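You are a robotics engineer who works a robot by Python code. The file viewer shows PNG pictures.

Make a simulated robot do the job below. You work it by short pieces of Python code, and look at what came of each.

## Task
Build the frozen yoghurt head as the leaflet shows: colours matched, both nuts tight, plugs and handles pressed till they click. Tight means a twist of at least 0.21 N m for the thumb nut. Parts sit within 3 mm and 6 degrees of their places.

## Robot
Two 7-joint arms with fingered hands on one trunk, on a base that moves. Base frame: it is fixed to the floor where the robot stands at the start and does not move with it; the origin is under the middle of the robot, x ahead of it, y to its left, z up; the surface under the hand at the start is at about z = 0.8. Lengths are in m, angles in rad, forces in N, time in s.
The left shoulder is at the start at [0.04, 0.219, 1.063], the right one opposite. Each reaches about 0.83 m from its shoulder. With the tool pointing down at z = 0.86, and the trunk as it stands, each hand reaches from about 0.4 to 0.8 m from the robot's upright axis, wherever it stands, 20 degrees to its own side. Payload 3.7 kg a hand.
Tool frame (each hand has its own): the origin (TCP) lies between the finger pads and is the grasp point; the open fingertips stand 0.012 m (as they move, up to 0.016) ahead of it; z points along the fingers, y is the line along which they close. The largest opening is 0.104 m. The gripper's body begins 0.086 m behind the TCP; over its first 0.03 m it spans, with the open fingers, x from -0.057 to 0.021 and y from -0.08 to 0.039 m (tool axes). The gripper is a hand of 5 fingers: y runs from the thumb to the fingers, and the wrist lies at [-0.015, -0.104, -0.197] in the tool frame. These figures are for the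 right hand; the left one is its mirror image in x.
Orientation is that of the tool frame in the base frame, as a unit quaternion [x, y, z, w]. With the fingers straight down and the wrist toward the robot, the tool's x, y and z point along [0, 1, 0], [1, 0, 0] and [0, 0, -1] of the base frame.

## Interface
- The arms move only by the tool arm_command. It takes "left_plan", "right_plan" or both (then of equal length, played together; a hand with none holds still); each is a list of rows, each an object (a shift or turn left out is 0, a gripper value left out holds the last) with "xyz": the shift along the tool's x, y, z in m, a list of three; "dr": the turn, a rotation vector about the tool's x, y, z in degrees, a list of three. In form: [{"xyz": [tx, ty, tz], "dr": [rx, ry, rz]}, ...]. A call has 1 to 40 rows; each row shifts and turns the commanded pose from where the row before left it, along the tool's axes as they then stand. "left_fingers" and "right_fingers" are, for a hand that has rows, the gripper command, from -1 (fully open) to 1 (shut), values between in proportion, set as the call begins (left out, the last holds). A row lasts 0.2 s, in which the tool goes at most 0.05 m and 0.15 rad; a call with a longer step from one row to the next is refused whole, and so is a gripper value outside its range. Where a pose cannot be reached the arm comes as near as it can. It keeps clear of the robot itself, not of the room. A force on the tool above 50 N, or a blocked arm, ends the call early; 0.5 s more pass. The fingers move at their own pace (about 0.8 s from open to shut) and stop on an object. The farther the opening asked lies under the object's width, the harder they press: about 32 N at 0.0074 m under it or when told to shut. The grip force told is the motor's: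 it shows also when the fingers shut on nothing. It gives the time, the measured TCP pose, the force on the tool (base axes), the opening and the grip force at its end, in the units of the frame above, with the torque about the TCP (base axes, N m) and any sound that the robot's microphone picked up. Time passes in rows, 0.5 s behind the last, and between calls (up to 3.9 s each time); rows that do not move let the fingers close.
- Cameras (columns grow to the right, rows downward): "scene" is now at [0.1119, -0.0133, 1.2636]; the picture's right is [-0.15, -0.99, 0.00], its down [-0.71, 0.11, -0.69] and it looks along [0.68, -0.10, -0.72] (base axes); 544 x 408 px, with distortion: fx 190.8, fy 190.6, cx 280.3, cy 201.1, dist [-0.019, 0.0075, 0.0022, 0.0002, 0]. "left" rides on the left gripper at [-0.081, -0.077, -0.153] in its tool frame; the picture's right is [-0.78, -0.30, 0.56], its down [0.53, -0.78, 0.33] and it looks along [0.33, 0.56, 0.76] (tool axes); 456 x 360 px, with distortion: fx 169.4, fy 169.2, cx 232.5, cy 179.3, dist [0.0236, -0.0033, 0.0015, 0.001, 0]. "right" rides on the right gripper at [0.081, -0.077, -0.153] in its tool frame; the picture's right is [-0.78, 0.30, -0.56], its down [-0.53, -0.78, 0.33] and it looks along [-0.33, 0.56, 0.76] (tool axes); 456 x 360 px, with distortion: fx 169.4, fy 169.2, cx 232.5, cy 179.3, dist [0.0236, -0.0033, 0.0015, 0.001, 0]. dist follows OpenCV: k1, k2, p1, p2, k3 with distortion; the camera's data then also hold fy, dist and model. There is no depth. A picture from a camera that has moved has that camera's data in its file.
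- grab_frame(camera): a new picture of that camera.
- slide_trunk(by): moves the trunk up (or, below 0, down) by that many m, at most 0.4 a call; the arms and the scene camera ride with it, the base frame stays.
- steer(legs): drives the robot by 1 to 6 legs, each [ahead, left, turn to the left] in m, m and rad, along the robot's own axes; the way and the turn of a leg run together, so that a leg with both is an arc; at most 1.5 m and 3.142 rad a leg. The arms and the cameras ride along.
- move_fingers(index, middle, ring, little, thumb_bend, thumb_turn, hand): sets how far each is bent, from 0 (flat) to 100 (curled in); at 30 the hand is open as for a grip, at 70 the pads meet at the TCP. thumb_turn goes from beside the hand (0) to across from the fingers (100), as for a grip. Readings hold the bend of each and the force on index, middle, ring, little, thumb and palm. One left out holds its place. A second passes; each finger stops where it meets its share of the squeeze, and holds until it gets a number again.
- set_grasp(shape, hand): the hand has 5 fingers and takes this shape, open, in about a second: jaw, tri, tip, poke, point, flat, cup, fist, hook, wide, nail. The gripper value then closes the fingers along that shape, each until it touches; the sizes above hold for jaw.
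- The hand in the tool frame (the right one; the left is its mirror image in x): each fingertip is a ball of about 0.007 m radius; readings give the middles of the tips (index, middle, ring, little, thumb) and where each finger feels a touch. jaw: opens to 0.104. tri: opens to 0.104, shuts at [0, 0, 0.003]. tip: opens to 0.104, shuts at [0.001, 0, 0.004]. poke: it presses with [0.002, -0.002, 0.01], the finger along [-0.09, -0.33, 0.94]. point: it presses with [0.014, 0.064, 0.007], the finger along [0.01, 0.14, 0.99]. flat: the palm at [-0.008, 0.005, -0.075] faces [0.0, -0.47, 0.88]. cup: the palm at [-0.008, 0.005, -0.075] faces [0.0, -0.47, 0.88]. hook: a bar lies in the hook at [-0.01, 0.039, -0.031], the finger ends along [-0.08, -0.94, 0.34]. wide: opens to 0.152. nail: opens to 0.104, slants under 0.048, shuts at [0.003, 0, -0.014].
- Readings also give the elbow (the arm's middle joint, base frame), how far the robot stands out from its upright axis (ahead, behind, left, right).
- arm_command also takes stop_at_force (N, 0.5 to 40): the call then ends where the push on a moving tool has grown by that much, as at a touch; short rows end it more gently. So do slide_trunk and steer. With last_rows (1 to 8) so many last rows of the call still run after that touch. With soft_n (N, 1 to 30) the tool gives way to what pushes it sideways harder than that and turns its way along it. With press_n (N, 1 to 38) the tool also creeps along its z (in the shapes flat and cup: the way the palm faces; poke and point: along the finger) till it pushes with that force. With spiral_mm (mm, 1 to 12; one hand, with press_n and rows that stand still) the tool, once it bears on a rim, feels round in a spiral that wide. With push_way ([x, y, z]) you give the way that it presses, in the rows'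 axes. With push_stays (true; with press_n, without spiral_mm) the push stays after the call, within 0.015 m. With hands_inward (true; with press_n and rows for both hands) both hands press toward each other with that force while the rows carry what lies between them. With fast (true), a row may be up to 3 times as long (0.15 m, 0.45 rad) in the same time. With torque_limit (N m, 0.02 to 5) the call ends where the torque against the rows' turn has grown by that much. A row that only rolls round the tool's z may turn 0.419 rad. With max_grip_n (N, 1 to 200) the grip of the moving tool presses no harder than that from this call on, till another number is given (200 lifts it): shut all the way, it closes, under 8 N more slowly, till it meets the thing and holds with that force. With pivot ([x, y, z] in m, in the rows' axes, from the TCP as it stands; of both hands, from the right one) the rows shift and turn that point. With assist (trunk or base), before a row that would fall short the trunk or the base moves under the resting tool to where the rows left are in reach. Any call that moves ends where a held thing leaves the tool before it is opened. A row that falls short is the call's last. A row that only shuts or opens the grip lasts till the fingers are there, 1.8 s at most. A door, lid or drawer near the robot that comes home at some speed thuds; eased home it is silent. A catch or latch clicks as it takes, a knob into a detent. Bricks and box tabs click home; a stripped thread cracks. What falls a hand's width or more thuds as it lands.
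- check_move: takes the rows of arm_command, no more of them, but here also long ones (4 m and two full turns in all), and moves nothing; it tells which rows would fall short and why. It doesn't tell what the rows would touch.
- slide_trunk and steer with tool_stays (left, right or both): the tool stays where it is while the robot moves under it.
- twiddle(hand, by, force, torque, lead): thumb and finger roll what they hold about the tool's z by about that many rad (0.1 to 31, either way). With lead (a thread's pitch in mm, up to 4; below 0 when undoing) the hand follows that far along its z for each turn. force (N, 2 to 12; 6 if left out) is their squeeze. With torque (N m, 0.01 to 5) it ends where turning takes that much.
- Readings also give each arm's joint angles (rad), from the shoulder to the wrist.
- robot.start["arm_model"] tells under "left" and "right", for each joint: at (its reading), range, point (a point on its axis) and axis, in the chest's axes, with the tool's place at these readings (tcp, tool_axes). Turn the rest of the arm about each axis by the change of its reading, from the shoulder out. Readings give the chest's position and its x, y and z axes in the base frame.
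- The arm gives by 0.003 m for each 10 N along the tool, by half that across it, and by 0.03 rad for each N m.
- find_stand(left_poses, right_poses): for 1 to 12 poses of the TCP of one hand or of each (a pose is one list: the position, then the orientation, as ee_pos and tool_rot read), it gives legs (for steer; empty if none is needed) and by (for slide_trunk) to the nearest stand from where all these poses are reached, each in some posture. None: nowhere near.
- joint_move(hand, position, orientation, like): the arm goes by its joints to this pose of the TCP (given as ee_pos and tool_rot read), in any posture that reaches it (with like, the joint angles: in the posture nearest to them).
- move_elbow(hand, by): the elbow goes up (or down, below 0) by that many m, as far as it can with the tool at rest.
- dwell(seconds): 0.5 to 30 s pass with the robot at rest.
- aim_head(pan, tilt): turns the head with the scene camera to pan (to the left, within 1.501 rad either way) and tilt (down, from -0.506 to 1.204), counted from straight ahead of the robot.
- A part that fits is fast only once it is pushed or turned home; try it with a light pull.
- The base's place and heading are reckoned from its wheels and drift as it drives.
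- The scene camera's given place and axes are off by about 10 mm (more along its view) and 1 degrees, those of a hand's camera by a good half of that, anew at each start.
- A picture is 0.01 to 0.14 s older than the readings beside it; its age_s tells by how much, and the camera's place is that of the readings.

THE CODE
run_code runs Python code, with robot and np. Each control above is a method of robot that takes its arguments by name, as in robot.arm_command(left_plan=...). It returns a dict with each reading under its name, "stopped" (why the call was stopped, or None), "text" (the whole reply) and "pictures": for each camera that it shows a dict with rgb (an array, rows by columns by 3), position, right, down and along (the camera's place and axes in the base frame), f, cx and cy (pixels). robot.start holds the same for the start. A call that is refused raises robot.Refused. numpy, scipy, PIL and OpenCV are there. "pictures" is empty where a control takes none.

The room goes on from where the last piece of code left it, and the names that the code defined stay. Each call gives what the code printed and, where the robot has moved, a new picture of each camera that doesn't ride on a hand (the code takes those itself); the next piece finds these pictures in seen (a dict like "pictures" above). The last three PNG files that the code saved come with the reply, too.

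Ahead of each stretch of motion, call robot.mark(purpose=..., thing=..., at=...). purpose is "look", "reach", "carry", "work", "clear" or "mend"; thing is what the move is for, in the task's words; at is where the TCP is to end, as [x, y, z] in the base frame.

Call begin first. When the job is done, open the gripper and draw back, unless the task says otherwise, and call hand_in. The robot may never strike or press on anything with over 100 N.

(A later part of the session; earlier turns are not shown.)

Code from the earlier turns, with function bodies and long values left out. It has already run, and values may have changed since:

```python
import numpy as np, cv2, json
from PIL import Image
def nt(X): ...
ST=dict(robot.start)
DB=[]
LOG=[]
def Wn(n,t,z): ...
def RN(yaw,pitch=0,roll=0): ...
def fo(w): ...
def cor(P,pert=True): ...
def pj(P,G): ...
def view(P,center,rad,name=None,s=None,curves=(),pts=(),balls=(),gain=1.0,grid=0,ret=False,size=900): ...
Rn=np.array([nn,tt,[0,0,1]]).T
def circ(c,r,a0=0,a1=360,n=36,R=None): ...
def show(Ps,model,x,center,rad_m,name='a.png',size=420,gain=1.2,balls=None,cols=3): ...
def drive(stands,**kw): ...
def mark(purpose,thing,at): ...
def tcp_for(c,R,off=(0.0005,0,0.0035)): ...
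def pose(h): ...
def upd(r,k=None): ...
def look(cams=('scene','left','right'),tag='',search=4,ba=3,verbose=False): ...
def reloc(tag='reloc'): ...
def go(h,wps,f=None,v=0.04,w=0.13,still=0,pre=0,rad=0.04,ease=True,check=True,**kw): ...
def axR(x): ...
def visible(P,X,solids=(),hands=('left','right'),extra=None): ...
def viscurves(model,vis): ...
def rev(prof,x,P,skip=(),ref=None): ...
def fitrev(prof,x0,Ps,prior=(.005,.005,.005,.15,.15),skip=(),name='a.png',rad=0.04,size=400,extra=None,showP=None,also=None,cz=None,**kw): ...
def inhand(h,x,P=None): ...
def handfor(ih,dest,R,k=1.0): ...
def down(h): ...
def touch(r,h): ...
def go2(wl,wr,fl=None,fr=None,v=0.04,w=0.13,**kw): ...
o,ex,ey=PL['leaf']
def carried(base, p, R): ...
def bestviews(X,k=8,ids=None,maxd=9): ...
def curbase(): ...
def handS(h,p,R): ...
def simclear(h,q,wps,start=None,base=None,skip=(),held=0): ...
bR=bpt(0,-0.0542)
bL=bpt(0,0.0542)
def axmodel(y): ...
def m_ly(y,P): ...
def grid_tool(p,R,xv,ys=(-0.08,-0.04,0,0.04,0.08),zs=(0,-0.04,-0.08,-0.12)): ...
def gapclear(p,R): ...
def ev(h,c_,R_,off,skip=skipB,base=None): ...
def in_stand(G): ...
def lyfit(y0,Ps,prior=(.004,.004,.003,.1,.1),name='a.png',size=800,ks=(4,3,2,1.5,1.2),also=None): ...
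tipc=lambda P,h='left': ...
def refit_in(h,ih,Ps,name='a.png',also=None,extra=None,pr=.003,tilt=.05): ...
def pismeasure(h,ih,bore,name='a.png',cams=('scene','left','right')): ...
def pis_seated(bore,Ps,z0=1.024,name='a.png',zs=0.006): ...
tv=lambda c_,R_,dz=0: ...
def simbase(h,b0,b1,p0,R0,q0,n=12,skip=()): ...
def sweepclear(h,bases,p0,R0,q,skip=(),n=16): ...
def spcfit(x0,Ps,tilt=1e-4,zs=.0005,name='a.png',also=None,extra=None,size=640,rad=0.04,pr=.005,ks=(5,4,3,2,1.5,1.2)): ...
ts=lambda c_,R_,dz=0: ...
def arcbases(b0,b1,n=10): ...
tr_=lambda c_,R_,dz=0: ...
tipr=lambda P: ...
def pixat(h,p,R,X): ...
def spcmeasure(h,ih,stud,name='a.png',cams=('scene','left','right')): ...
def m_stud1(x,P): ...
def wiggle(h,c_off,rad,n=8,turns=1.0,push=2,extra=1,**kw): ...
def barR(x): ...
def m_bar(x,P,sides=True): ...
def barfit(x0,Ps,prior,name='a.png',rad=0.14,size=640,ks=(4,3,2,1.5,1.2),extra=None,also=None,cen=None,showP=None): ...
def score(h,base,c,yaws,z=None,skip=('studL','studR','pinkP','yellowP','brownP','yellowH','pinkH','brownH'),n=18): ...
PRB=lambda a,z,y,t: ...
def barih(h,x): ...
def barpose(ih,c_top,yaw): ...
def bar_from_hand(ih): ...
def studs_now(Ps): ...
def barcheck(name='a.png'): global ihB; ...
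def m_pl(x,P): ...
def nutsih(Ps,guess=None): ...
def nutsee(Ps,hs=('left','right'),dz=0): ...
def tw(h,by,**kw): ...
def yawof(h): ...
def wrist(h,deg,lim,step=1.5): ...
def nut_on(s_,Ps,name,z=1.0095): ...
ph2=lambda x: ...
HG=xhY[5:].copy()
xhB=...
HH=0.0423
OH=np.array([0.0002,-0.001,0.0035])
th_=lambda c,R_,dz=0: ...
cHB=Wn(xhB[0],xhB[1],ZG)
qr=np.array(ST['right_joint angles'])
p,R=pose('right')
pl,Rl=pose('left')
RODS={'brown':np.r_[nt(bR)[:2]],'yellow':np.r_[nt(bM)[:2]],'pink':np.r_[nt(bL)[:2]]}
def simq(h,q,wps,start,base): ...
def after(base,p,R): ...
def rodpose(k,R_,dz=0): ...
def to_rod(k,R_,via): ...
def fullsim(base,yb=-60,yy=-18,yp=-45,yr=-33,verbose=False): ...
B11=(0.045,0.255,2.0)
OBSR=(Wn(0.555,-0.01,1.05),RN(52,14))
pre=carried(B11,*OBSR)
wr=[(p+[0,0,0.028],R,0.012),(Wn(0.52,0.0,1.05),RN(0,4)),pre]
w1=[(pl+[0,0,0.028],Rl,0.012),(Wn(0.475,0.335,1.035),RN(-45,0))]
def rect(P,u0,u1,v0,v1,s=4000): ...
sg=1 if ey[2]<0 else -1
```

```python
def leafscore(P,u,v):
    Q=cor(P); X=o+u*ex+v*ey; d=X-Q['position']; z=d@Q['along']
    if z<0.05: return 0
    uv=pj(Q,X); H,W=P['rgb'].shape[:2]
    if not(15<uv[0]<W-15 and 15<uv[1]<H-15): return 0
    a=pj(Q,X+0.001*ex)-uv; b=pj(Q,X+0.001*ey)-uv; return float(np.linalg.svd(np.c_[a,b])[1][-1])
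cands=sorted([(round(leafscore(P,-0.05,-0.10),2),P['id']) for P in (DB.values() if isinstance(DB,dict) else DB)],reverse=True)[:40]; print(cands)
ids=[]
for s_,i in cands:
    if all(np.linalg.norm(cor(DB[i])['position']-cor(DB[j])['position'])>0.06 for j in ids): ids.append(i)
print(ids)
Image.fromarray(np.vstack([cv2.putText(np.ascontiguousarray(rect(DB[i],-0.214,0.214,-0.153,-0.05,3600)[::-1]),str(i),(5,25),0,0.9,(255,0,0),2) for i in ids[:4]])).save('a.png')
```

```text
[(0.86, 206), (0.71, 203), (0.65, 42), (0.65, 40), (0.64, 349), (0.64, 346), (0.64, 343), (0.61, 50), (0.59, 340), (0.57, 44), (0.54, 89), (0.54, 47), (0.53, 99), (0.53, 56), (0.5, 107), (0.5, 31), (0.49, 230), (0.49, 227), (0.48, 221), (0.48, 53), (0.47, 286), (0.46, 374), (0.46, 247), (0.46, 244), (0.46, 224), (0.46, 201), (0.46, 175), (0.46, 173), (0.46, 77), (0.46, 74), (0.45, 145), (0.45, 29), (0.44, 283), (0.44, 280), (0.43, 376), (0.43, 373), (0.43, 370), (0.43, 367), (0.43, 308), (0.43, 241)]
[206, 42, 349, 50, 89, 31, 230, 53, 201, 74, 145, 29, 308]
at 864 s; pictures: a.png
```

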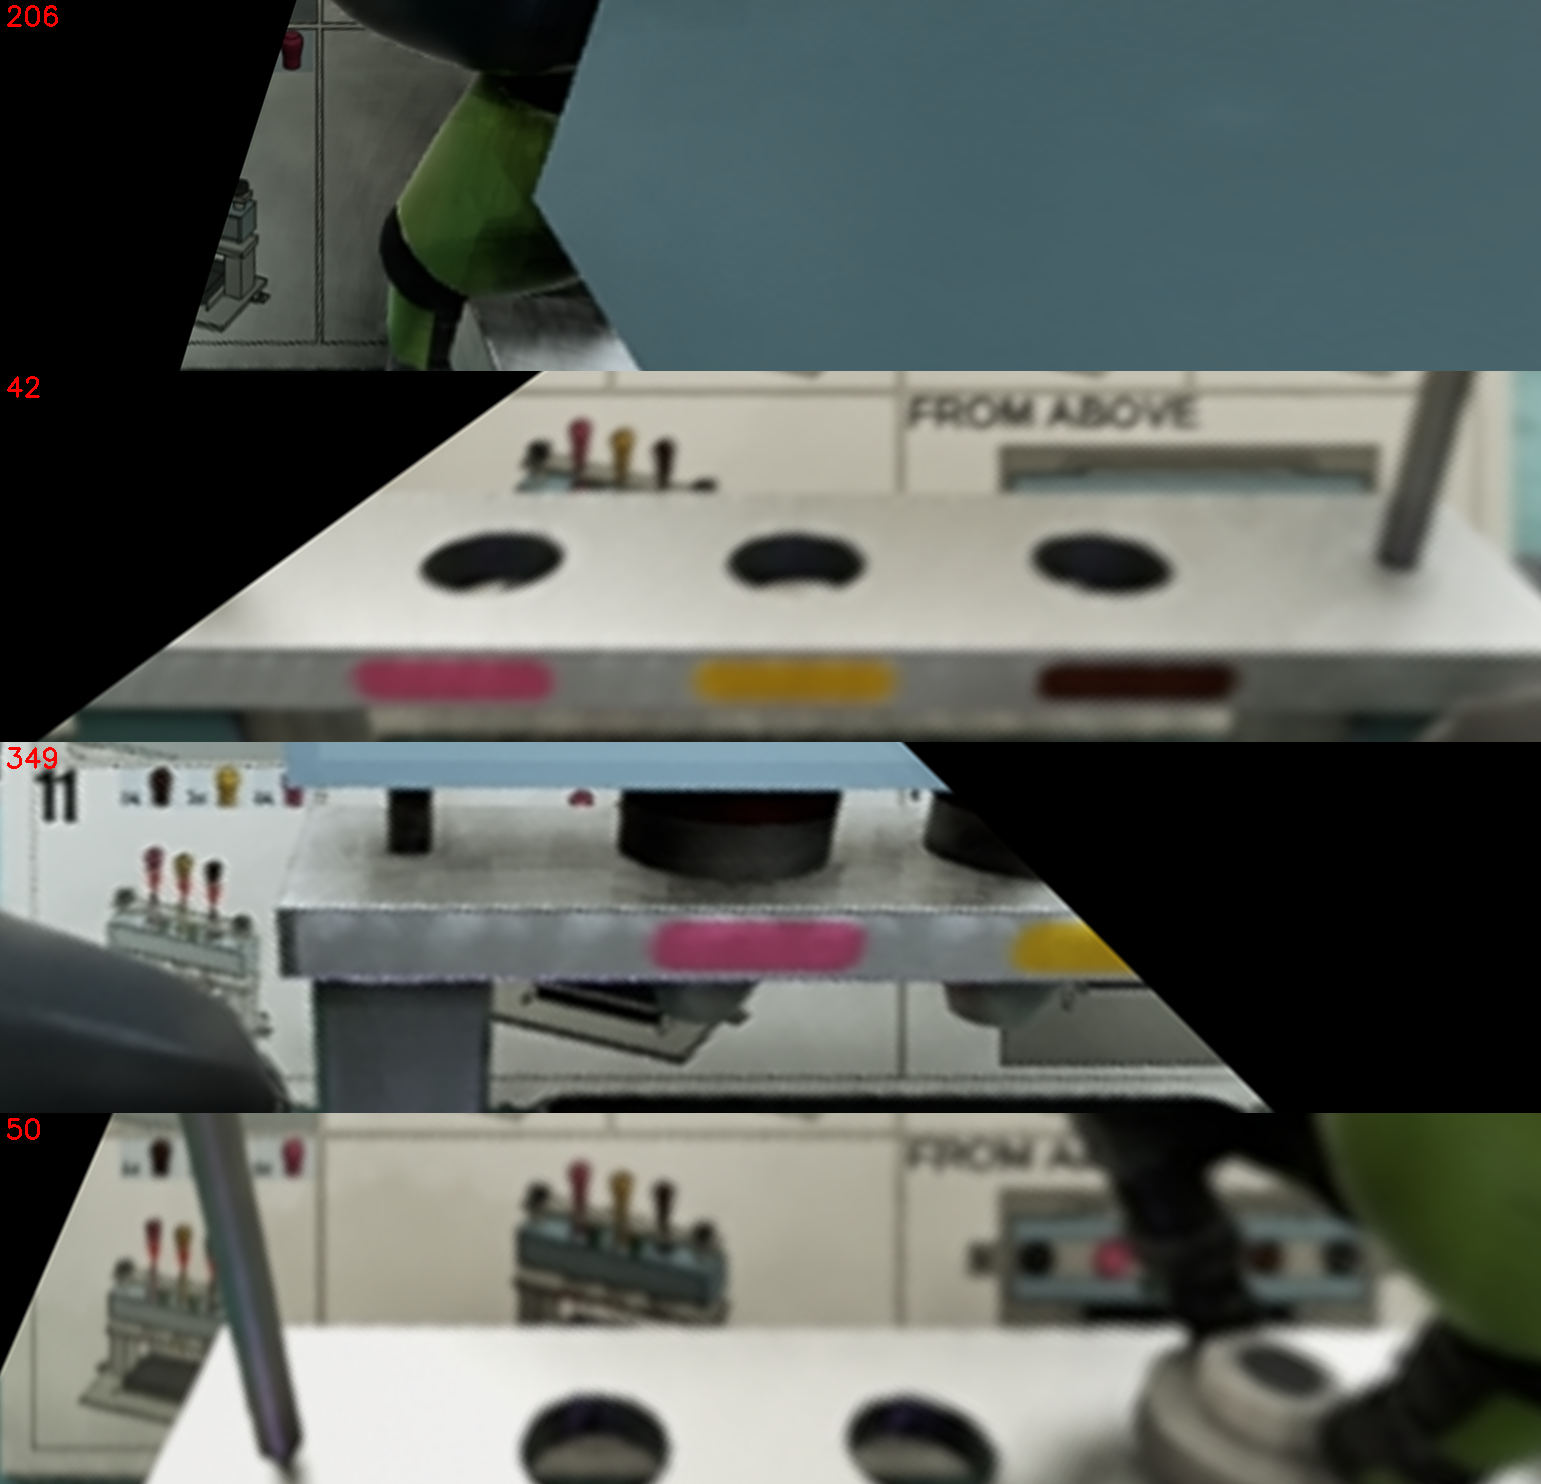

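```python
ql=np.array(ST['left_joint angles']); Rb_=RN(-60)
w2=[(Wn(0.405,0.46,0.92),Rb_,0.04),th_(cHB,Rb_,0.075)+(0.02,),th_(cHB,Rb_,0.045)]
simclear('left',ql,w2+[th_(cHB,Rb_)],skip=('brownH',))
r=go('left',w2,f=fo(0.046),v=0.03)
def hanfit(x0,Ps,tilt=1e-5,zs=.0007,pr=.002,name='a.png',also=None,ks=(4,3,2,1.5,1.2),rad=0.045,size=600): return fitrev(ph2,np.r_[x0[:5],HG],Ps,prior=[pr,pr,zs,tilt,tilt]+[1e-5]*6,name=name,rad=rad,size=size,also=also,ks=ks)
Ps=look(('scene','left')); xhB=hanfit(xhB,Ps,also=tipc); print(inhand('left',xhB),ST['left_fingertips'])
```

```text
j2max 1.34 err 0.000 marg j4 0.18 hand table 0.026 arm table 0.160 end [0.72, 1.28, -1.22, 2.24, 1.19, -0.71, -0.17]
t=868.2 stopped: None | 
  left nt [0.3602 0.4629 0.8592] F [0.3, 0.0, 0.9] M [-0.03, -0.03, 0.02] w 0.0452 gf 0.0 ff [0.0, 0.0, 0.0, 0.0, 0.0, 0.1]
   err mm [ 0.5 -0.3 -0.1] deg [-0.   0.2  0.5] q [ 0.78  1.33 -1.14  2.33  1.29 -0.8  -0.14]
imgs [('scene', 381, 116), ('left', 382, 57)] [('l', [0.3606, 0.4627, 0.858])]
fit [ 0.3598  0.4639  0.8425 -0.      0.      0.0091  0.0139  0.0083  0.0098  0.0297  0.0423] sd [0.2 0.1 0.4 0.  0.  0.  0.  0.  0.  0.  0. ] res [(381, 0.17, 105), (382, 0.25, 100)]
(array([-0.0001, -0.0015,  0.0155]), array([-0.0016, -0.0003, -1.    ])) [[-0.0076, 0.0302, 0.0043], [0.0086, 0.03, 0.0039], [0.0253, -0.0067, -0.0553], [0.0358, -0.0073, -0.0615], [0.0003, -0.0311, 0.0033]]
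at 868 s; pictures: scene, a.png
```

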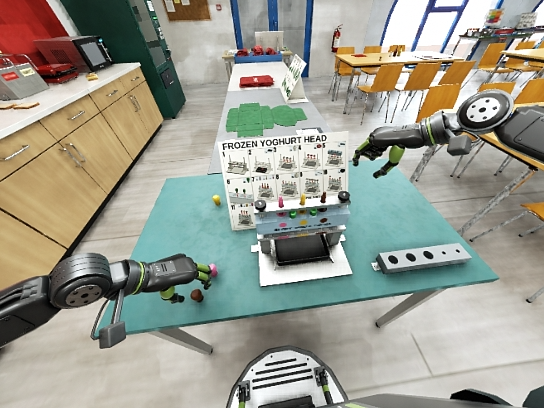

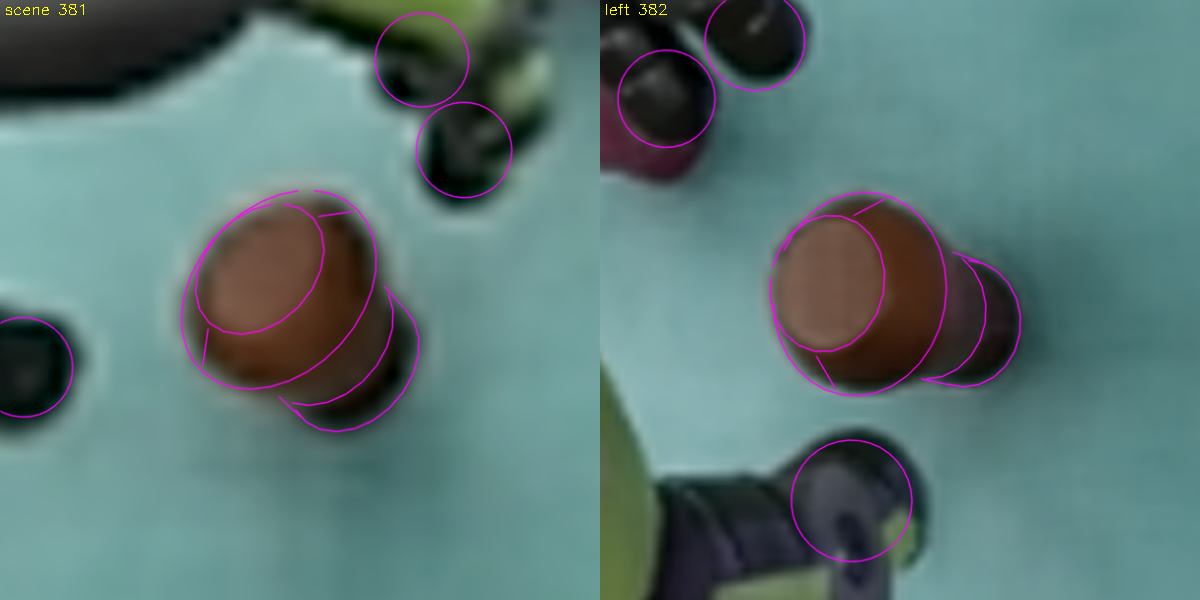

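```python
ZG=0.8104
def grab_handle(xh_,R_,name):
    c=Wn(xh_[0],xh_[1],ZG)
    r=go('left',[th_(c,R_,0.03)+(0.003,),th_(c,R_)],v=0.012)
    r=go('left',[],f=1,still=6,max_grip_n=16); print(touch(r,'left'),r['left_fingertips'])
    return r
r=grab_handle(xhB,Rb_,'brown')
Ps=look(('scene','left')); x=hanfit(xhB,Ps,tilt=.04,zs=.001,pr=.0015,also=tipc); ihH=inhand('left',x); print(ihH)
```

```text
t=869.7 stopped: None | 
  left nt [0.3598 0.4628 0.8146] F [-0.4, 0.1, -0.1] M [-0.04, 0.0, -0.01] w 0.0452 gf 0.0 ff [0.0, 0.0, 0.0, 0.1, 0.1, 0.0]
   err mm [-0.7 -0.4  1.4] deg [ 0.  -0.1 -0.2] q [ 0.69  1.29 -1.19  2.26  1.19 -0.71 -0.17]
t=872.4 stopped: None | 
  left nt [0.3596 0.4627 0.8149] F [0.2, 0.1, 0.3] M [0.02, -0.03, 0.01] w 0.0091 gf 14.4 ff [5.4, 8.7, 0.0, 0.0, 12.6, 0.1]
['left_touch: [[-0.0049, 0.0045, 0.0035], [0.0063, 0.0073, 0.0025], -, -, [0.0008, -0.0114, 0.0023]]'] [[-0.0085, 0.0066, 0.0036], [0.0083, 0.0119, 0.0046], [0.0252, -0.0056, -0.0635], [0.0356, -0.0069, -0.0693], [-0.0007, -0.0161, 0.003]]
imgs [('scene', 383, 117), ('left', 384, 47)] [('l', [0.3594, 0.463, 0.8151])]
fit [0.3604 0.465  0.8427 0.0057 0.0089 0.0091 0.0139 0.0083 0.0098 0.0297 0.0423] sd [ 0.5  0.2  0.5 18.4 13.9  0.   0.   0.   0.   0.   0. ] res [(383, 0.24, 41), (384, 0.28, 63)]
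(array([ 0.0019, -0.0012, -0.0276]), array([ 0.007 ,  0.0102, -0.9999]))
at 872 s; pictures: scene, a.png
```

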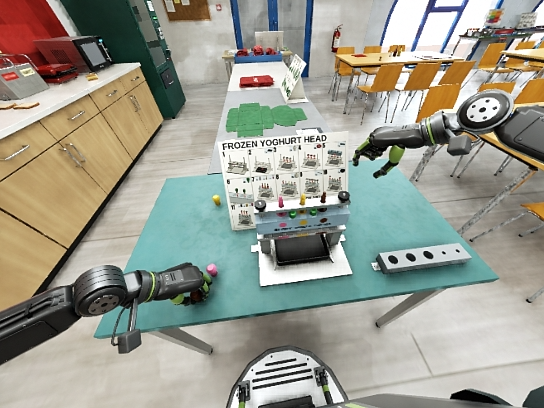

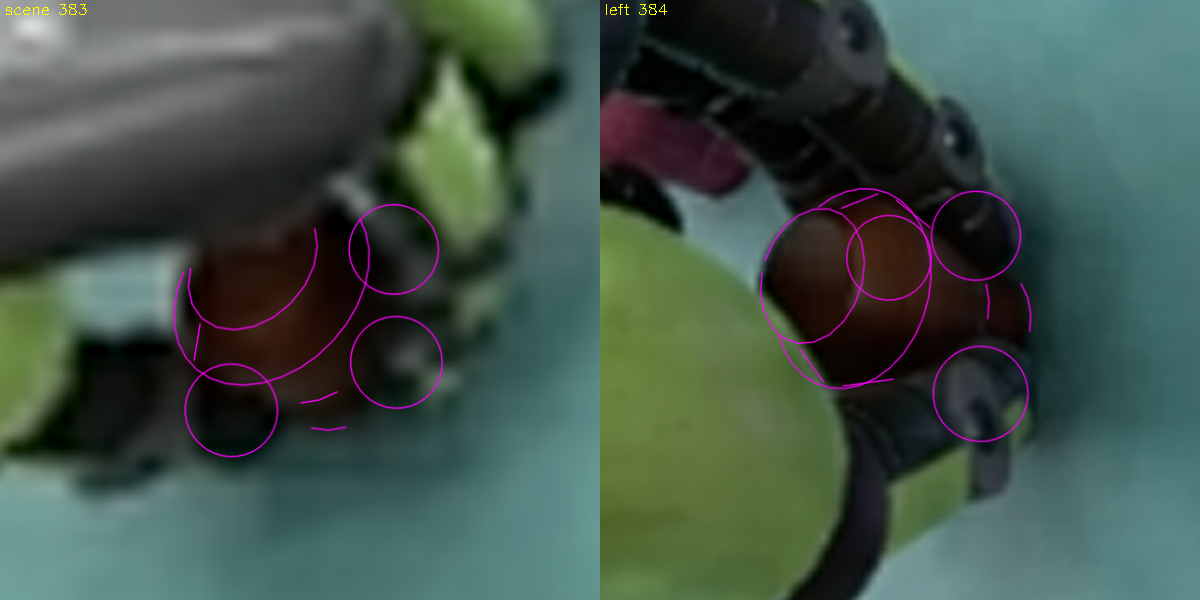

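```python
Rr_=RN(-33); ROD_TOP={'brown':1.023,'yellow':1.025,'pink':1.024}
def overrod(k,ih,dz,R_=None,kk=0.7): return handfor(ih,Wn(*RODS[k],ROD_TOP[k]+HH+dz),R_ if R_ is not None else Rr_,kk)
def carry_handle(k,ih,via):
    tg=overrod(k,ih,0.007); pl,Rl=pose('left')
    w_=[(pl+[0,0,0.05],Rl,0.02)]+via+[(tg[0]+Rn@np.array([0,0.045,0.026]),tg[1],0.03),(tg[0]+[0,0,0.016],tg[1],0.01),tg]
    simclear('left',np.array(ST['left_joint angles']),w_,skip=(k+'H',k+'P'))
    mark('carry',k+' handle',tg[0]); r=go('left',w_,v=0.032); print(touch(r,'left')); return r
prod=lambda x:[(0,0),(x[5],0),(x[5],-x[6]),(x[7],-x[6]),(x[7],-x[8]),(0,-x[8])]
def hanmeasure(k,ih,name='a.png'):
    Ps=look(); p,R=pose('left'); c_=np.cross([0,0,1],Rn.T@R@ih[1])
    x=hanfit(np.r_[nt(p+R@ih[0]),c_[:2]],Ps,tilt=.04,zs=.0015,pr=.002,name=None,ks=(3,2,1.5,1.2,1.2))
    ax=axR(x)[:,2]; top=Wn(*x[:3])
    def in_han(G):
        h_=(top-G)@ax; rr=np.linalg.norm((G-top)+h_[...,None]*ax,axis=-1); return (h_>0)&(h_<HH)&(rr<np.interp(h_,[0,HG[2],HG[4],HH],[HG[0],HG[1],HG[3],HG[3]]))
    xr=fitrev(prod,np.r_[RODS[k],ROD_TOP[k],0,0,0.004,0.0105,0.0055,0.027],Ps,prior=[.0015,.0015,.001,.008,.008]+[1e-5]*4,name=None,extra=in_han,skip=(4,),ks=(3,2,1.5,1.2,1.2))
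    m1=viscurves(lambda x_,P:rev(ph2(x),x,P),lambda x_,P,X:visible(P,X,[(ph2(x),x)])); m2=viscurves(lambda x_,P:rev(prod(xr),xr,P,(4,)),lambda x_,P,X:visible(P,X,[(prod(xr),xr)],extra=in_han))
    show(Ps,lambda x_,P:m1(x,P)+m2(xr,P),x,top-ax*0.036,0.045,name,size=620)
    bot=top-ax*HH; print('foot - rod top mm',np.round((nt(bot)-xr[:3])*1000,1),'tilt',x[3:5],'ih',inhand('left',x)); return x,xr,inhand('left',x),Ps
r=carry_handle('brown',ihH,[(Wn(0.45,0.41,1.02),RN(-48),0.06),(Wn(0.49,0.28,1.085),Rr_,0.04)])
x,xr,ihH,Ps=hanmeasure('brown',ihH)
```

```text
j2max 1.32 err 0.000 marg j4 0.18 hand table 0.027 arm studL 0.154 end [1.53, -0.04, -1.26, 1.55, 0.99, -1.48, 0.9]
t=876.7 stopped: None | 
  left nt [0.5024 0.1092 1.044 ] F [0.4, -0.1, -1.3] M [0.0, 0.01, 0.01] w 0.0087 gf 15.7 ff [5.7, 11.3, 0.0, 0.0, 15.0, 0.1]
   err mm [ 1.5 -2.3 -1.3] deg [ 0.1  0.1 -0. ] q [ 1.6  -0.02 -1.34  1.56  1.06 -1.42  0.95]
['left_touch: [[-0.0048, 0.0038, 0.0034], [0.0085, 0.0077, 0.0036], -, -, [0.0014, -0.0108, 0.0031]]']
imgs [('scene', 385, 51), ('left', 386, 51), ('right', 387, 68)] [('l', [0.5022, 0.1089, 1.0443]), ('r', [0.5535, -0.0104, 1.05])]
fit [ 0.5017  0.1111  1.0733  0.0104 -0.0265  0.0091  0.0139  0.0083  0.0098  0.0297  0.0423] sd [ 0.3  0.2  0.3 13.  12.4  0.   0.   0.   0.   0.   0. ] res [(385, 0.29, 7), (386, 0.34, 64), (387, 0.4, 66)]
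fit [0.5009 0.1124 1.0225 0.0015 0.0015 0.004  0.0105 0.0055 0.027 ] sd [0.2 0.2 0.4 7.5 7.4 0.  0.  0.  0. ] res [(385, 0.12, 46), (386, 0.37, 37), (387, 0.19, 55)]
foot - rod top mm [ 2.  -0.9  8.5] tilt [ 0.0104 -0.0265] ih (array([ 0.0018, -0.0015, -0.029 ]), array([-0.0173, -0.0124, -0.9998]))
at 877 s; pictures: scene, a.png
```

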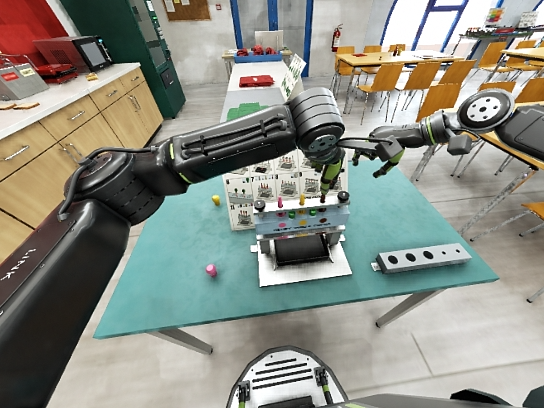

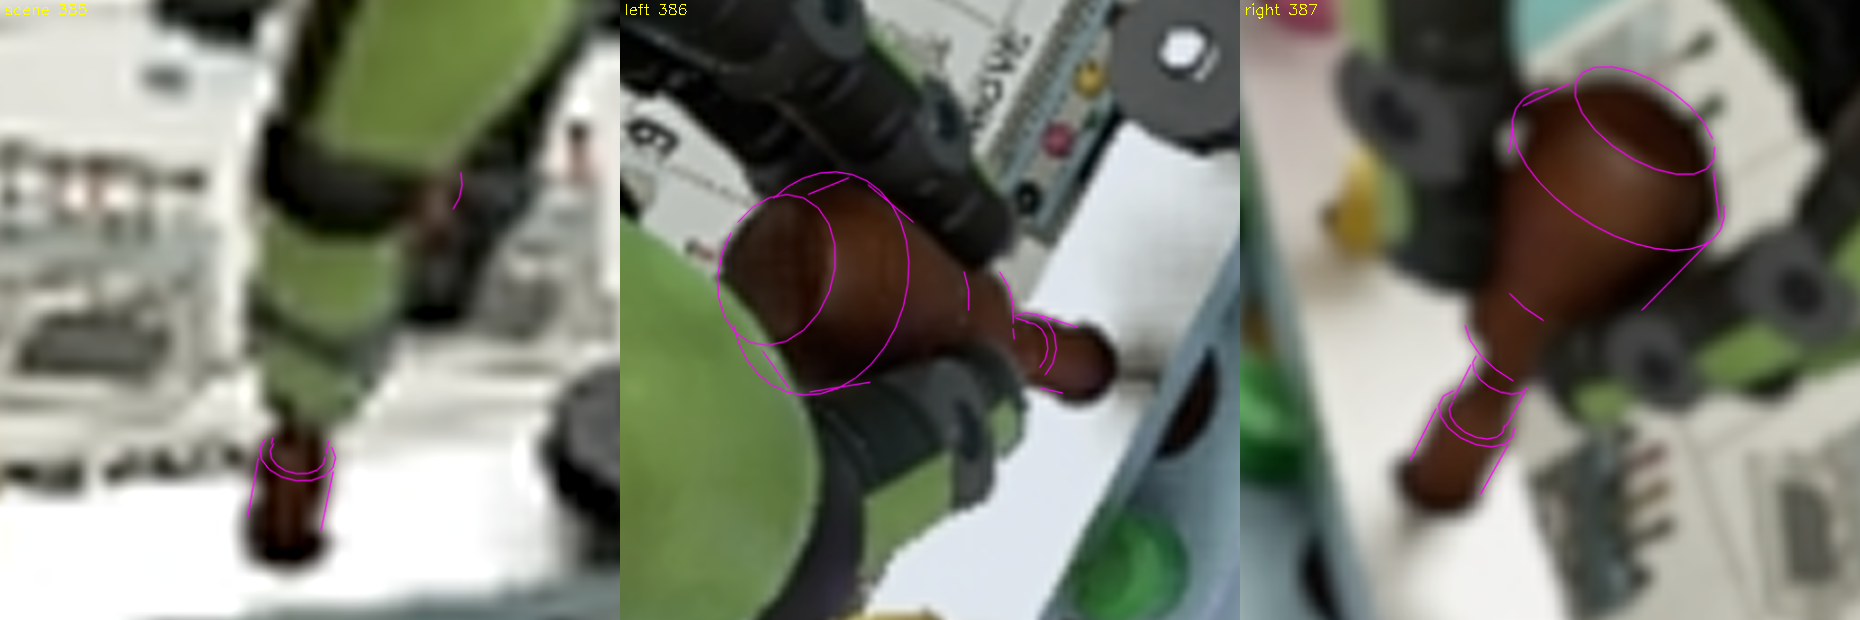

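```python
def foot(ih): p,R=pose('left'); return nt(p+R@(ih[0]-ih[1]*HH))
def lower_handle(ih,xr,force=3):
    f0=foot(ih); d=Rn@np.r_[xr[:2]-f0[:2],0]; p,R=pose('left'); dz=f0[2]-xr[2]
    r=go('left',[(p+d-[0,0,dz-0.003],R,0.001),(p+d-[0,0,dz+0.0125],R)],v=0.0025,stop_at_force=force); print(touch(r,'left'),r.get('heard'),'foot - rod top mm',np.round((foot(ih)-xr[:3])*1000,1)); return r
r=lower_handle(ihH,xr)
```

```text
t=879.0 stopped: stopped in row 9 (left hand): the force on the tool changed by as much as was asked; the commanded pose now lies on the row's line, as far along as the tool got | heard: snap
  left nt [0.5    0.1104 1.029 ] F [-0.5, -0.5, 0.7] M [-0.01, 0.04, 0.02] w 0.0097 gf 15.9 ff [5.9, 12.1, 0.0, 0.1, 15.5, 0.1]
   err mm [-0.3  0.7  5.8] deg [-0.   0.  -0.1] q [ 1.57 -0.01 -1.35  1.58  1.03 -1.41  0.96]
['left_touch: [[-0.0052, 0.0037, 0.0032], [0.0078, 0.0067, 0.0026], -, -, [0.0009, -0.0104, 0.0018]]'] snap foot - rod top mm [-0.3  0.7 -6.7]
at 879 s; pictures: scene
```

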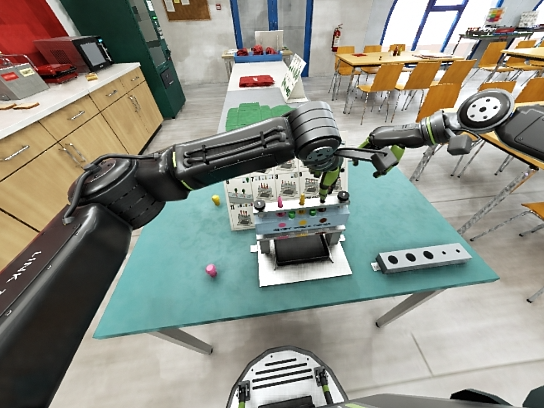

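```python
mark('work','brown handle',pose('left')[0]-[0,0,0.004])
x_,xr_,ih_,Ps=hanmeasure('brown',ihH,'b.png'); print('top z',x_[2])
r=go('left',[],f=1,still=6,max_grip_n=24,press_n=12,push_way=down('left')); print(touch(r,'left'),r.get('heard'),'foot - rod top mm',np.round((foot(ihH)-xr[:3])*1000,1))
x_,xr_,ih_,Ps=hanmeasure('brown',(ihH[0]+[0,0,-0.001],ihH[1])); print('top z',x_[2])
```

```text
imgs [('scene', 388, 41), ('left', 389, 44), ('right', 390, 72)] [('l', [0.5005, 0.1102, 1.0287]), ('r', [0.554, -0.0111, 1.0496])]
fit [ 0.5006  0.1133  1.0578 -0.029  -0.0405  0.0091  0.0139  0.0083  0.0098  0.0297  0.0423] sd [ 0.3  0.3  0.3 14.1 11.3  0.   0.   0.   0.   0.   0. ] res [(388, 0.24, 1), (389, 0.36, 63), (390, 0.28, 63)]
fit [0.5018 0.1136 1.023  0.0008 0.     0.004  0.0105 0.0055 0.027 ] sd [0.4 0.5 1.  7.9 7.9 0.  0.  0.  0. ] res [(388, None, 0), (389, 0.11, 3), (390, 0.11, 12)]
foot - rod top mm [ 0.5 -1.5 -7.4] tilt [-0.029  -0.0405] ih (array([ 0.0029, -0.0015, -0.0291]), array([ 0.0082, -0.0444, -0.999 ]))
top z 1.057808562420031
t=880.6 stopped: None | 
  left nt [0.4976 0.1067 1.0243] F [-4.2, -2.5, 8.8] M [0.0, -0.05, -0.06] w 0.0072 gf 23.7 ff [1.6, 18.6, 0.0, 0.0, 20.4, 0.0]
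['left_touch: [[-0.0017, -0.0008, 0.0009], [0.0085, 0.0082, 0.0038], -, -, [0.0006, -0.0083, 0.0028]]'] None foot - rod top mm [ -2.6  -3.1 -11.5]
imgs [('scene', 391, 39), ('left', 392, 47), ('right', 393, 75)] [('l', [0.4986, 0.1077, 1.0241]), ('r', [0.5534, -0.0111, 1.0501])]
fit [ 0.498   0.1086  1.0548 -0.0182 -0.0287  0.0091  0.0139  0.0083  0.0098  0.0297  0.0423] sd [ 0.4  0.3  0.5 17.9 20.9  0.   0.   0.   0.   0.   0. ] res [(391, 0.53, 11), (392, 0.38, 43), (393, 0.4, 33)]
fit [0.5013 0.1134 1.023  0.0006 0.0001 0.004  0.0105 0.0055 0.027 ] sd [0.7 0.7 1.  7.9 7.9 0.  0.  0.  0. ] res [(391, 0.09, 4), (392, None, 0), (393, 0.09, 1)]
foot - rod top mm [ -2.1  -5.6 -10.5] tilt [-0.0182 -0.0287] ih (array([ 0.0005, -0.0006, -0.0308]), array([ 0.0026, -0.0222, -0.9997]))
top z 1.0548197597401943
at 881 s; pictures: scene, b.png, a.png
```

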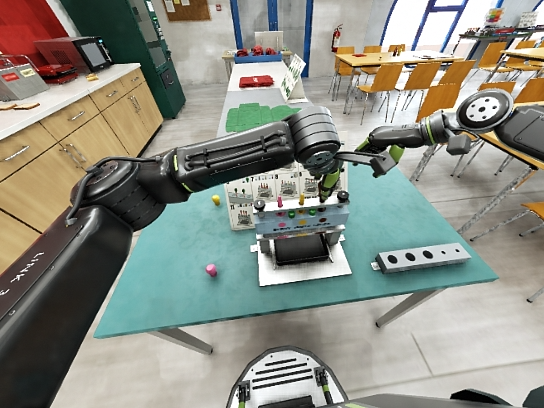

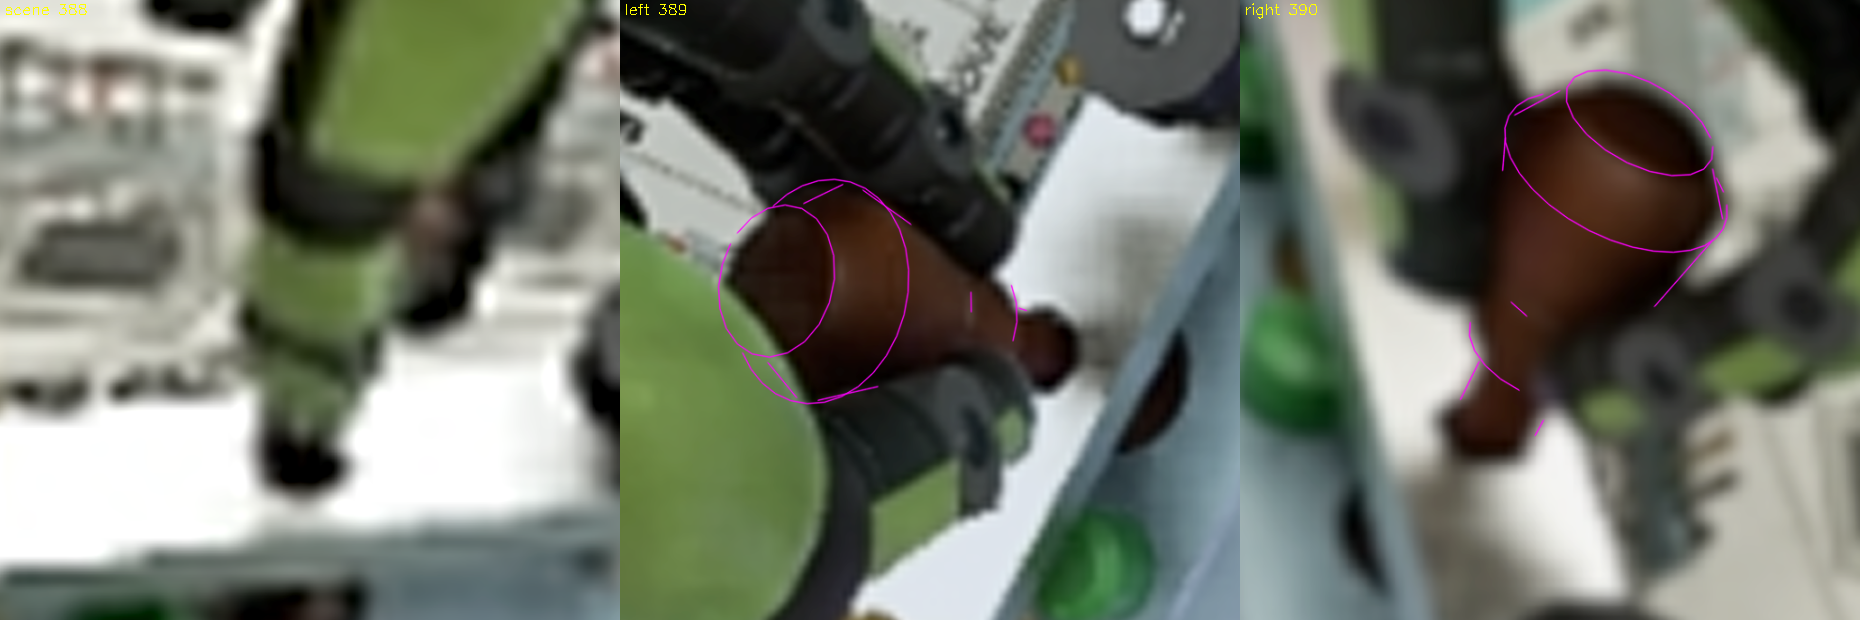

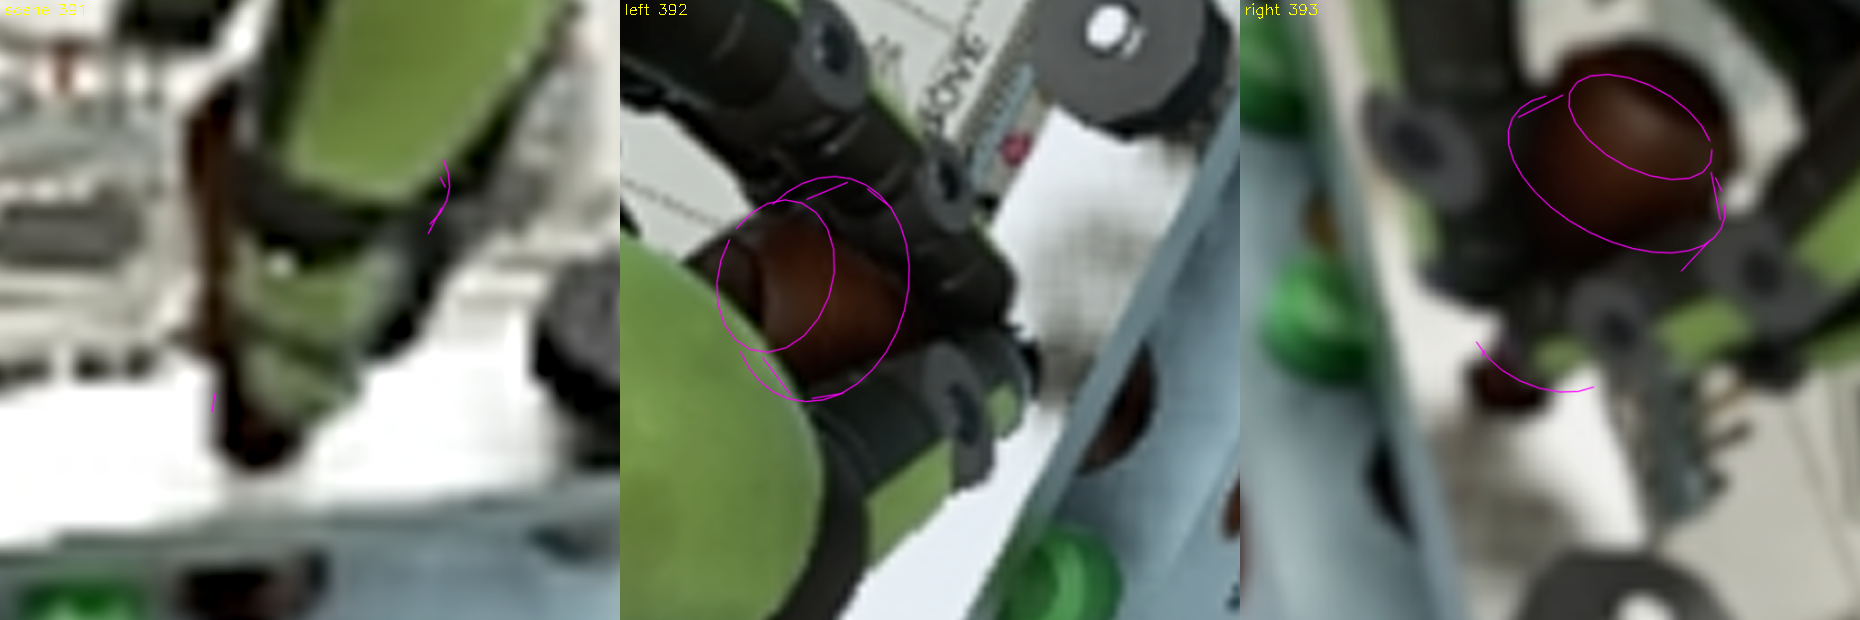

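```python
mark('clear','brown handle',pose('left')[0]+[0,0,0.06])
p,R=pose('left'); tg=tcp_for(Wn(*xr[:2],p[2]-0.0035+0.003),R,OH)
r=go('left',[(tg,R)],f=fo(0.046),v=0.004,pre=1,still=1); print(r.get('heard'),touch(r,'left'))
Ps=look(); x=hanfit(np.r_[xr[:2],1.057,0,0],Ps,tilt=.03,zs=.004,pr=.002,ks=(5,4,3,2,1.5,1.2))
```

```text
t=884.5 stopped: None | 
  left nt [0.5026 0.1156 1.0209] F [0.7, 0.1, 0.1] M [0.02, 0.01, 0.02] w 0.0467 gf 0.0 ff [0.0, 0.1, 0.1, 0.0, 0.0, 0.0]
   err mm [ 1.   3.9 -6.2] deg [0.3 0.5 0.4] q [ 1.55  0.01 -1.36  1.59  1.02 -1.4   0.96]
None []
imgs [('scene', 394, 39), ('left', 395, 44), ('right', 396, 77)] [('l', [0.5038, 0.1147, 1.0215]), ('r', [0.5537, -0.011, 1.05])]
fit [ 0.499   0.1107  1.0586  0.0104 -0.0294  0.0091  0.0139  0.0083  0.0098  0.0297  0.0423] sd [0.2 0.2 0.2 6.1 7.6 0.  0.  0.  0.  0.  0. ] res [(394, 0.33, 54), (395, 0.23, 113), (396, 0.46, 110)]
at 885 s; pictures: scene, a.png
```

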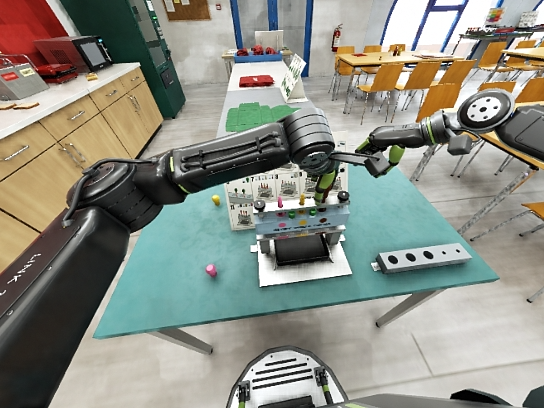

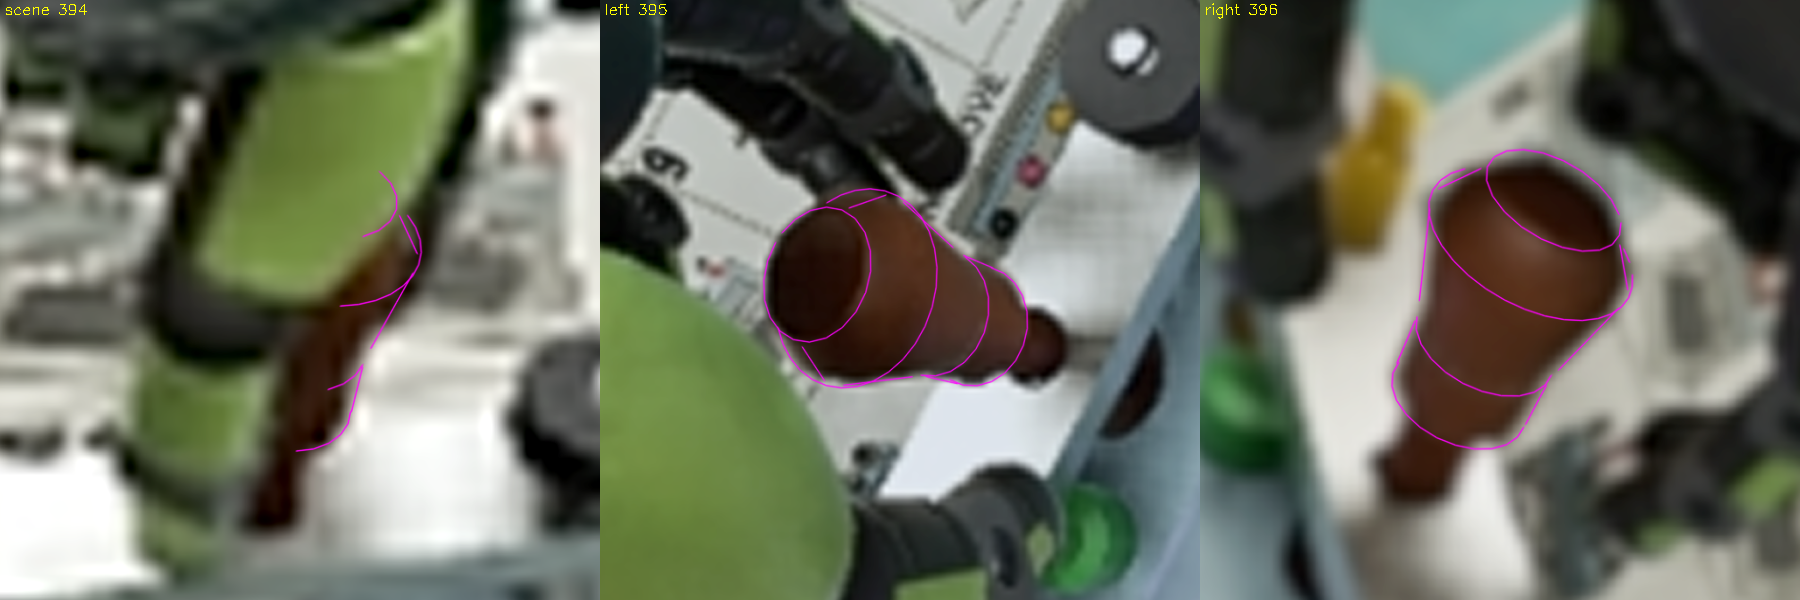

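```python
cB=bR+[0,0,-0.004]
def bore_overlay(P,b_): return [circ(b_,0.0135),circ(b_-[0,0,0.006],0.0129)]
ims=[]
for i in (386,389,395,387,390,396):
    P=DB[i]; d=np.linalg.norm(cor(P)['position']-cB); im=view(P,cB,int(170*0.03/d),size=500,gain=1.7); ims.append(cv2.putText(cv2.resize(im,(500,500)),str(i),(5,20),0,0.7,(255,255,0),2))
Image.fromarray(np.vstack([np.hstack(ims[:3]),np.hstack(ims[3:])])).save('a.png')
for L in LOG:
    if L.get('heard'): print(round(L['time'],1),L['heard'],L['left_force'],L['right_force'],L['stopped'])
```

```text
108.1 thud [-1.1, -0.9, 0.0] [-0.1, -0.3, 0.2] stopped in row 5 (right hand): the held thing left the tool; the commanded pose is now the measured one
325.4 snap [-0.3, -1.3, 0.0] [-0.8, -1.5, 10.8] None
345.9 snap [-0.4, -0.4, -0.2] [-2.2, 0.7, 11.9] None
366.9 thud, thud [-0.6, -0.4, 0.1] [-0.7, 0.2, -0.3] stopped in row 21 (left hand): the held thing left the tool; the commanded pose is now the measured one
548.9 thud [0.1, -0.5, -0.7] [0.0, -0.2, -0.5] stopped in row 1 (left hand): the held thing left the tool; the commanded pose is now the measured one
879.0 snap [-0.5, -0.5, 0.7] [0.7, 0.3, 0.2] stopped in row 9 (left hand): the force on the tool changed by as much as was asked; the commanded pose now lies on the row's line, as far along as the tool got
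at 885 s; pictures: a.png
```

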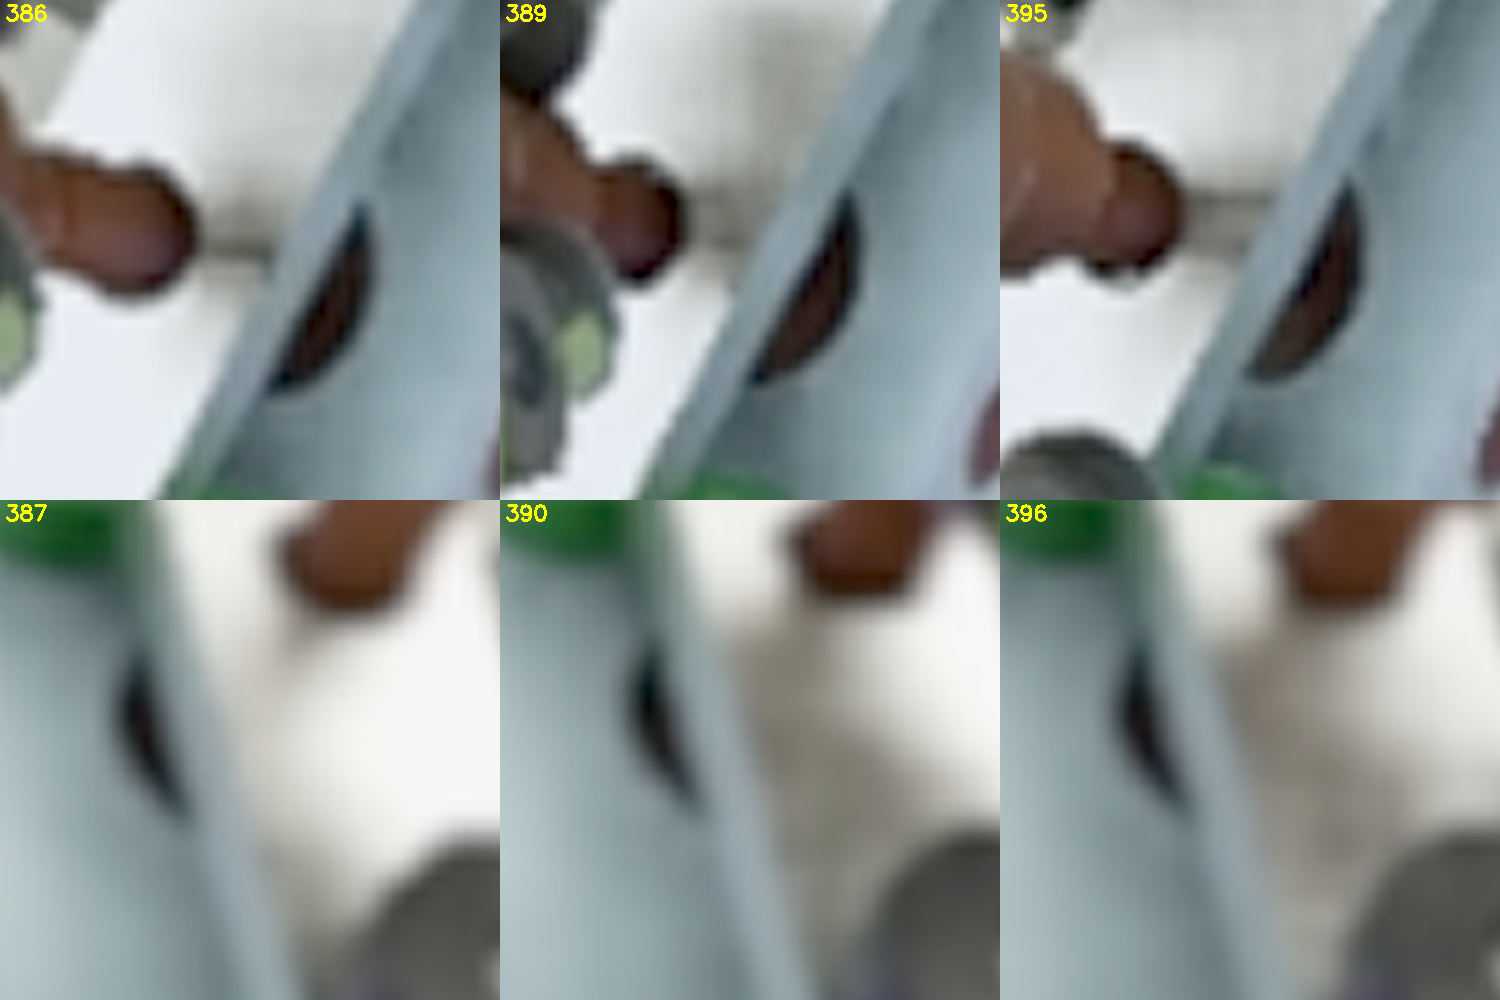

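```python
xBr=x.copy(); p,R=pose('left'); top=Wn(0.5005,0.112,xBr[2])
def press_top(top,n=16,R_=None):
    R_=Rr_ if R_ is None else R_; p,R=pose('left'); hv=tcp_for(top+[0,0,0.0105],R_,OH)
    r=go('left',[(np.r_[p[:2],hv[2]-0.004],R,0.004),(hv,R_)],v=0.02)
    r=go('left',[],f=fo(0.004),still=2,max_grip_n=200); print(r['left_fingertips'])
    r=go('left',[(hv-[0,0,0.012],R_)],v=0.003,stop_at_force=2); z0=pose('left')[0][2]; print(touch(r,'left'),r.get('heard'))
    r=go('left',[],still=8,press_n=n,push_way=down('left')); print(touch(r,'left'),r.get('heard'),'sank mm',round((z0-pose('left')[0][2])*1000,1)); return r
mark('work','brown handle',top)
r=press_top(top)
Ps=look(); x=hanfit(xBr,Ps,tilt=.03,zs=.004,pr=.002,ks=(5,4,3,2,1.5,1.2))
```

```text
t=885.8 stopped: None | 
  left nt [0.501  0.1117 1.0729] F [0.4, 0.3, 0.0] M [0.02, 0.0, 0.02] w 0.0467 gf 0.0 ff [0.1, 0.0, 0.0, 0.0, 0.1, 0.0]
   err mm [-0.5  0.9  0.6] deg [-0.1 -0.1 -0.1] q [ 1.63 -0.02 -1.28  1.54  1.1  -1.48  0.92]
t=888.1 stopped: None | 
  left nt [0.5008 0.1119 1.073 ] F [0.2, -0.4, -0.1] M [-0.01, 0.02, -0.01] w 0.0033 gf 0.0 ff [0.0, 0.0, 0.0, 0.1, 0.1, 0.0]
[[-0.0077, 0.0068, 0.0044], [0.0089, 0.008, 0.0025], [0.0256, -0.0066, -0.0562], [0.0353, -0.0085, -0.0629], [0.0002, -0.0049, 0.0023]]
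t=889.5 stopped: stopped in row 5 (left hand): the force on the tool changed by as much as was asked; the commanded pose now lies on the row's line, as far along as the tool got | 
  left nt [0.5023 0.1105 1.067 ] F [0.7, -0.3, 1.2] M [0.01, 0.0, 0.02] w 0.0045 gf 0.0 ff [0.1, 0.0, 0.0, 0.1, 0.7, 0.1]
   err mm [ 1.  -0.8  6.4] deg [-0.1 -0.1 -0.1] q [ 1.62 -0.02 -1.28  1.55  1.09 -1.47  0.92]
['left_touch: [-, -, -, -, [-0.0003, -0.0105, 0.0103]]'] None
t=891.4 stopped: None | 
  left nt [0.5    0.1108 1.0659] F [-0.8, -0.6, 16.1] M [0.06, 0.05, 0.01] w 0.0051 gf 0.1 ff [0.0, 3.7, 0.0, 0.1, 13.4, 0.0]
['left_touch: [-, [0.0048, 0.0068, 0.0109], -, -, [0.0003, -0.0109, 0.0099]]'] None sank mm 1.1
imgs [('scene', 397, 65), ('left', 398, 56), ('right', 399, 76)] [('l', [0.5009, 0.1114, 1.0662]), ('r', [0.5533, -0.0107, 1.0501])]
fit [ 0.4992  0.1116  1.0567  0.0169 -0.0116  0.0091  0.0139  0.0083  0.0098  0.0297  0.0423] sd [0.2 0.2 0.3 8.1 8.8 0.  0.  0.  0.  0.  0. ] res [(397, 0.18, 97), (398, 0.33, 58), (399, 0.38, 77)]
at 891 s; pictures: scene, a.png
```

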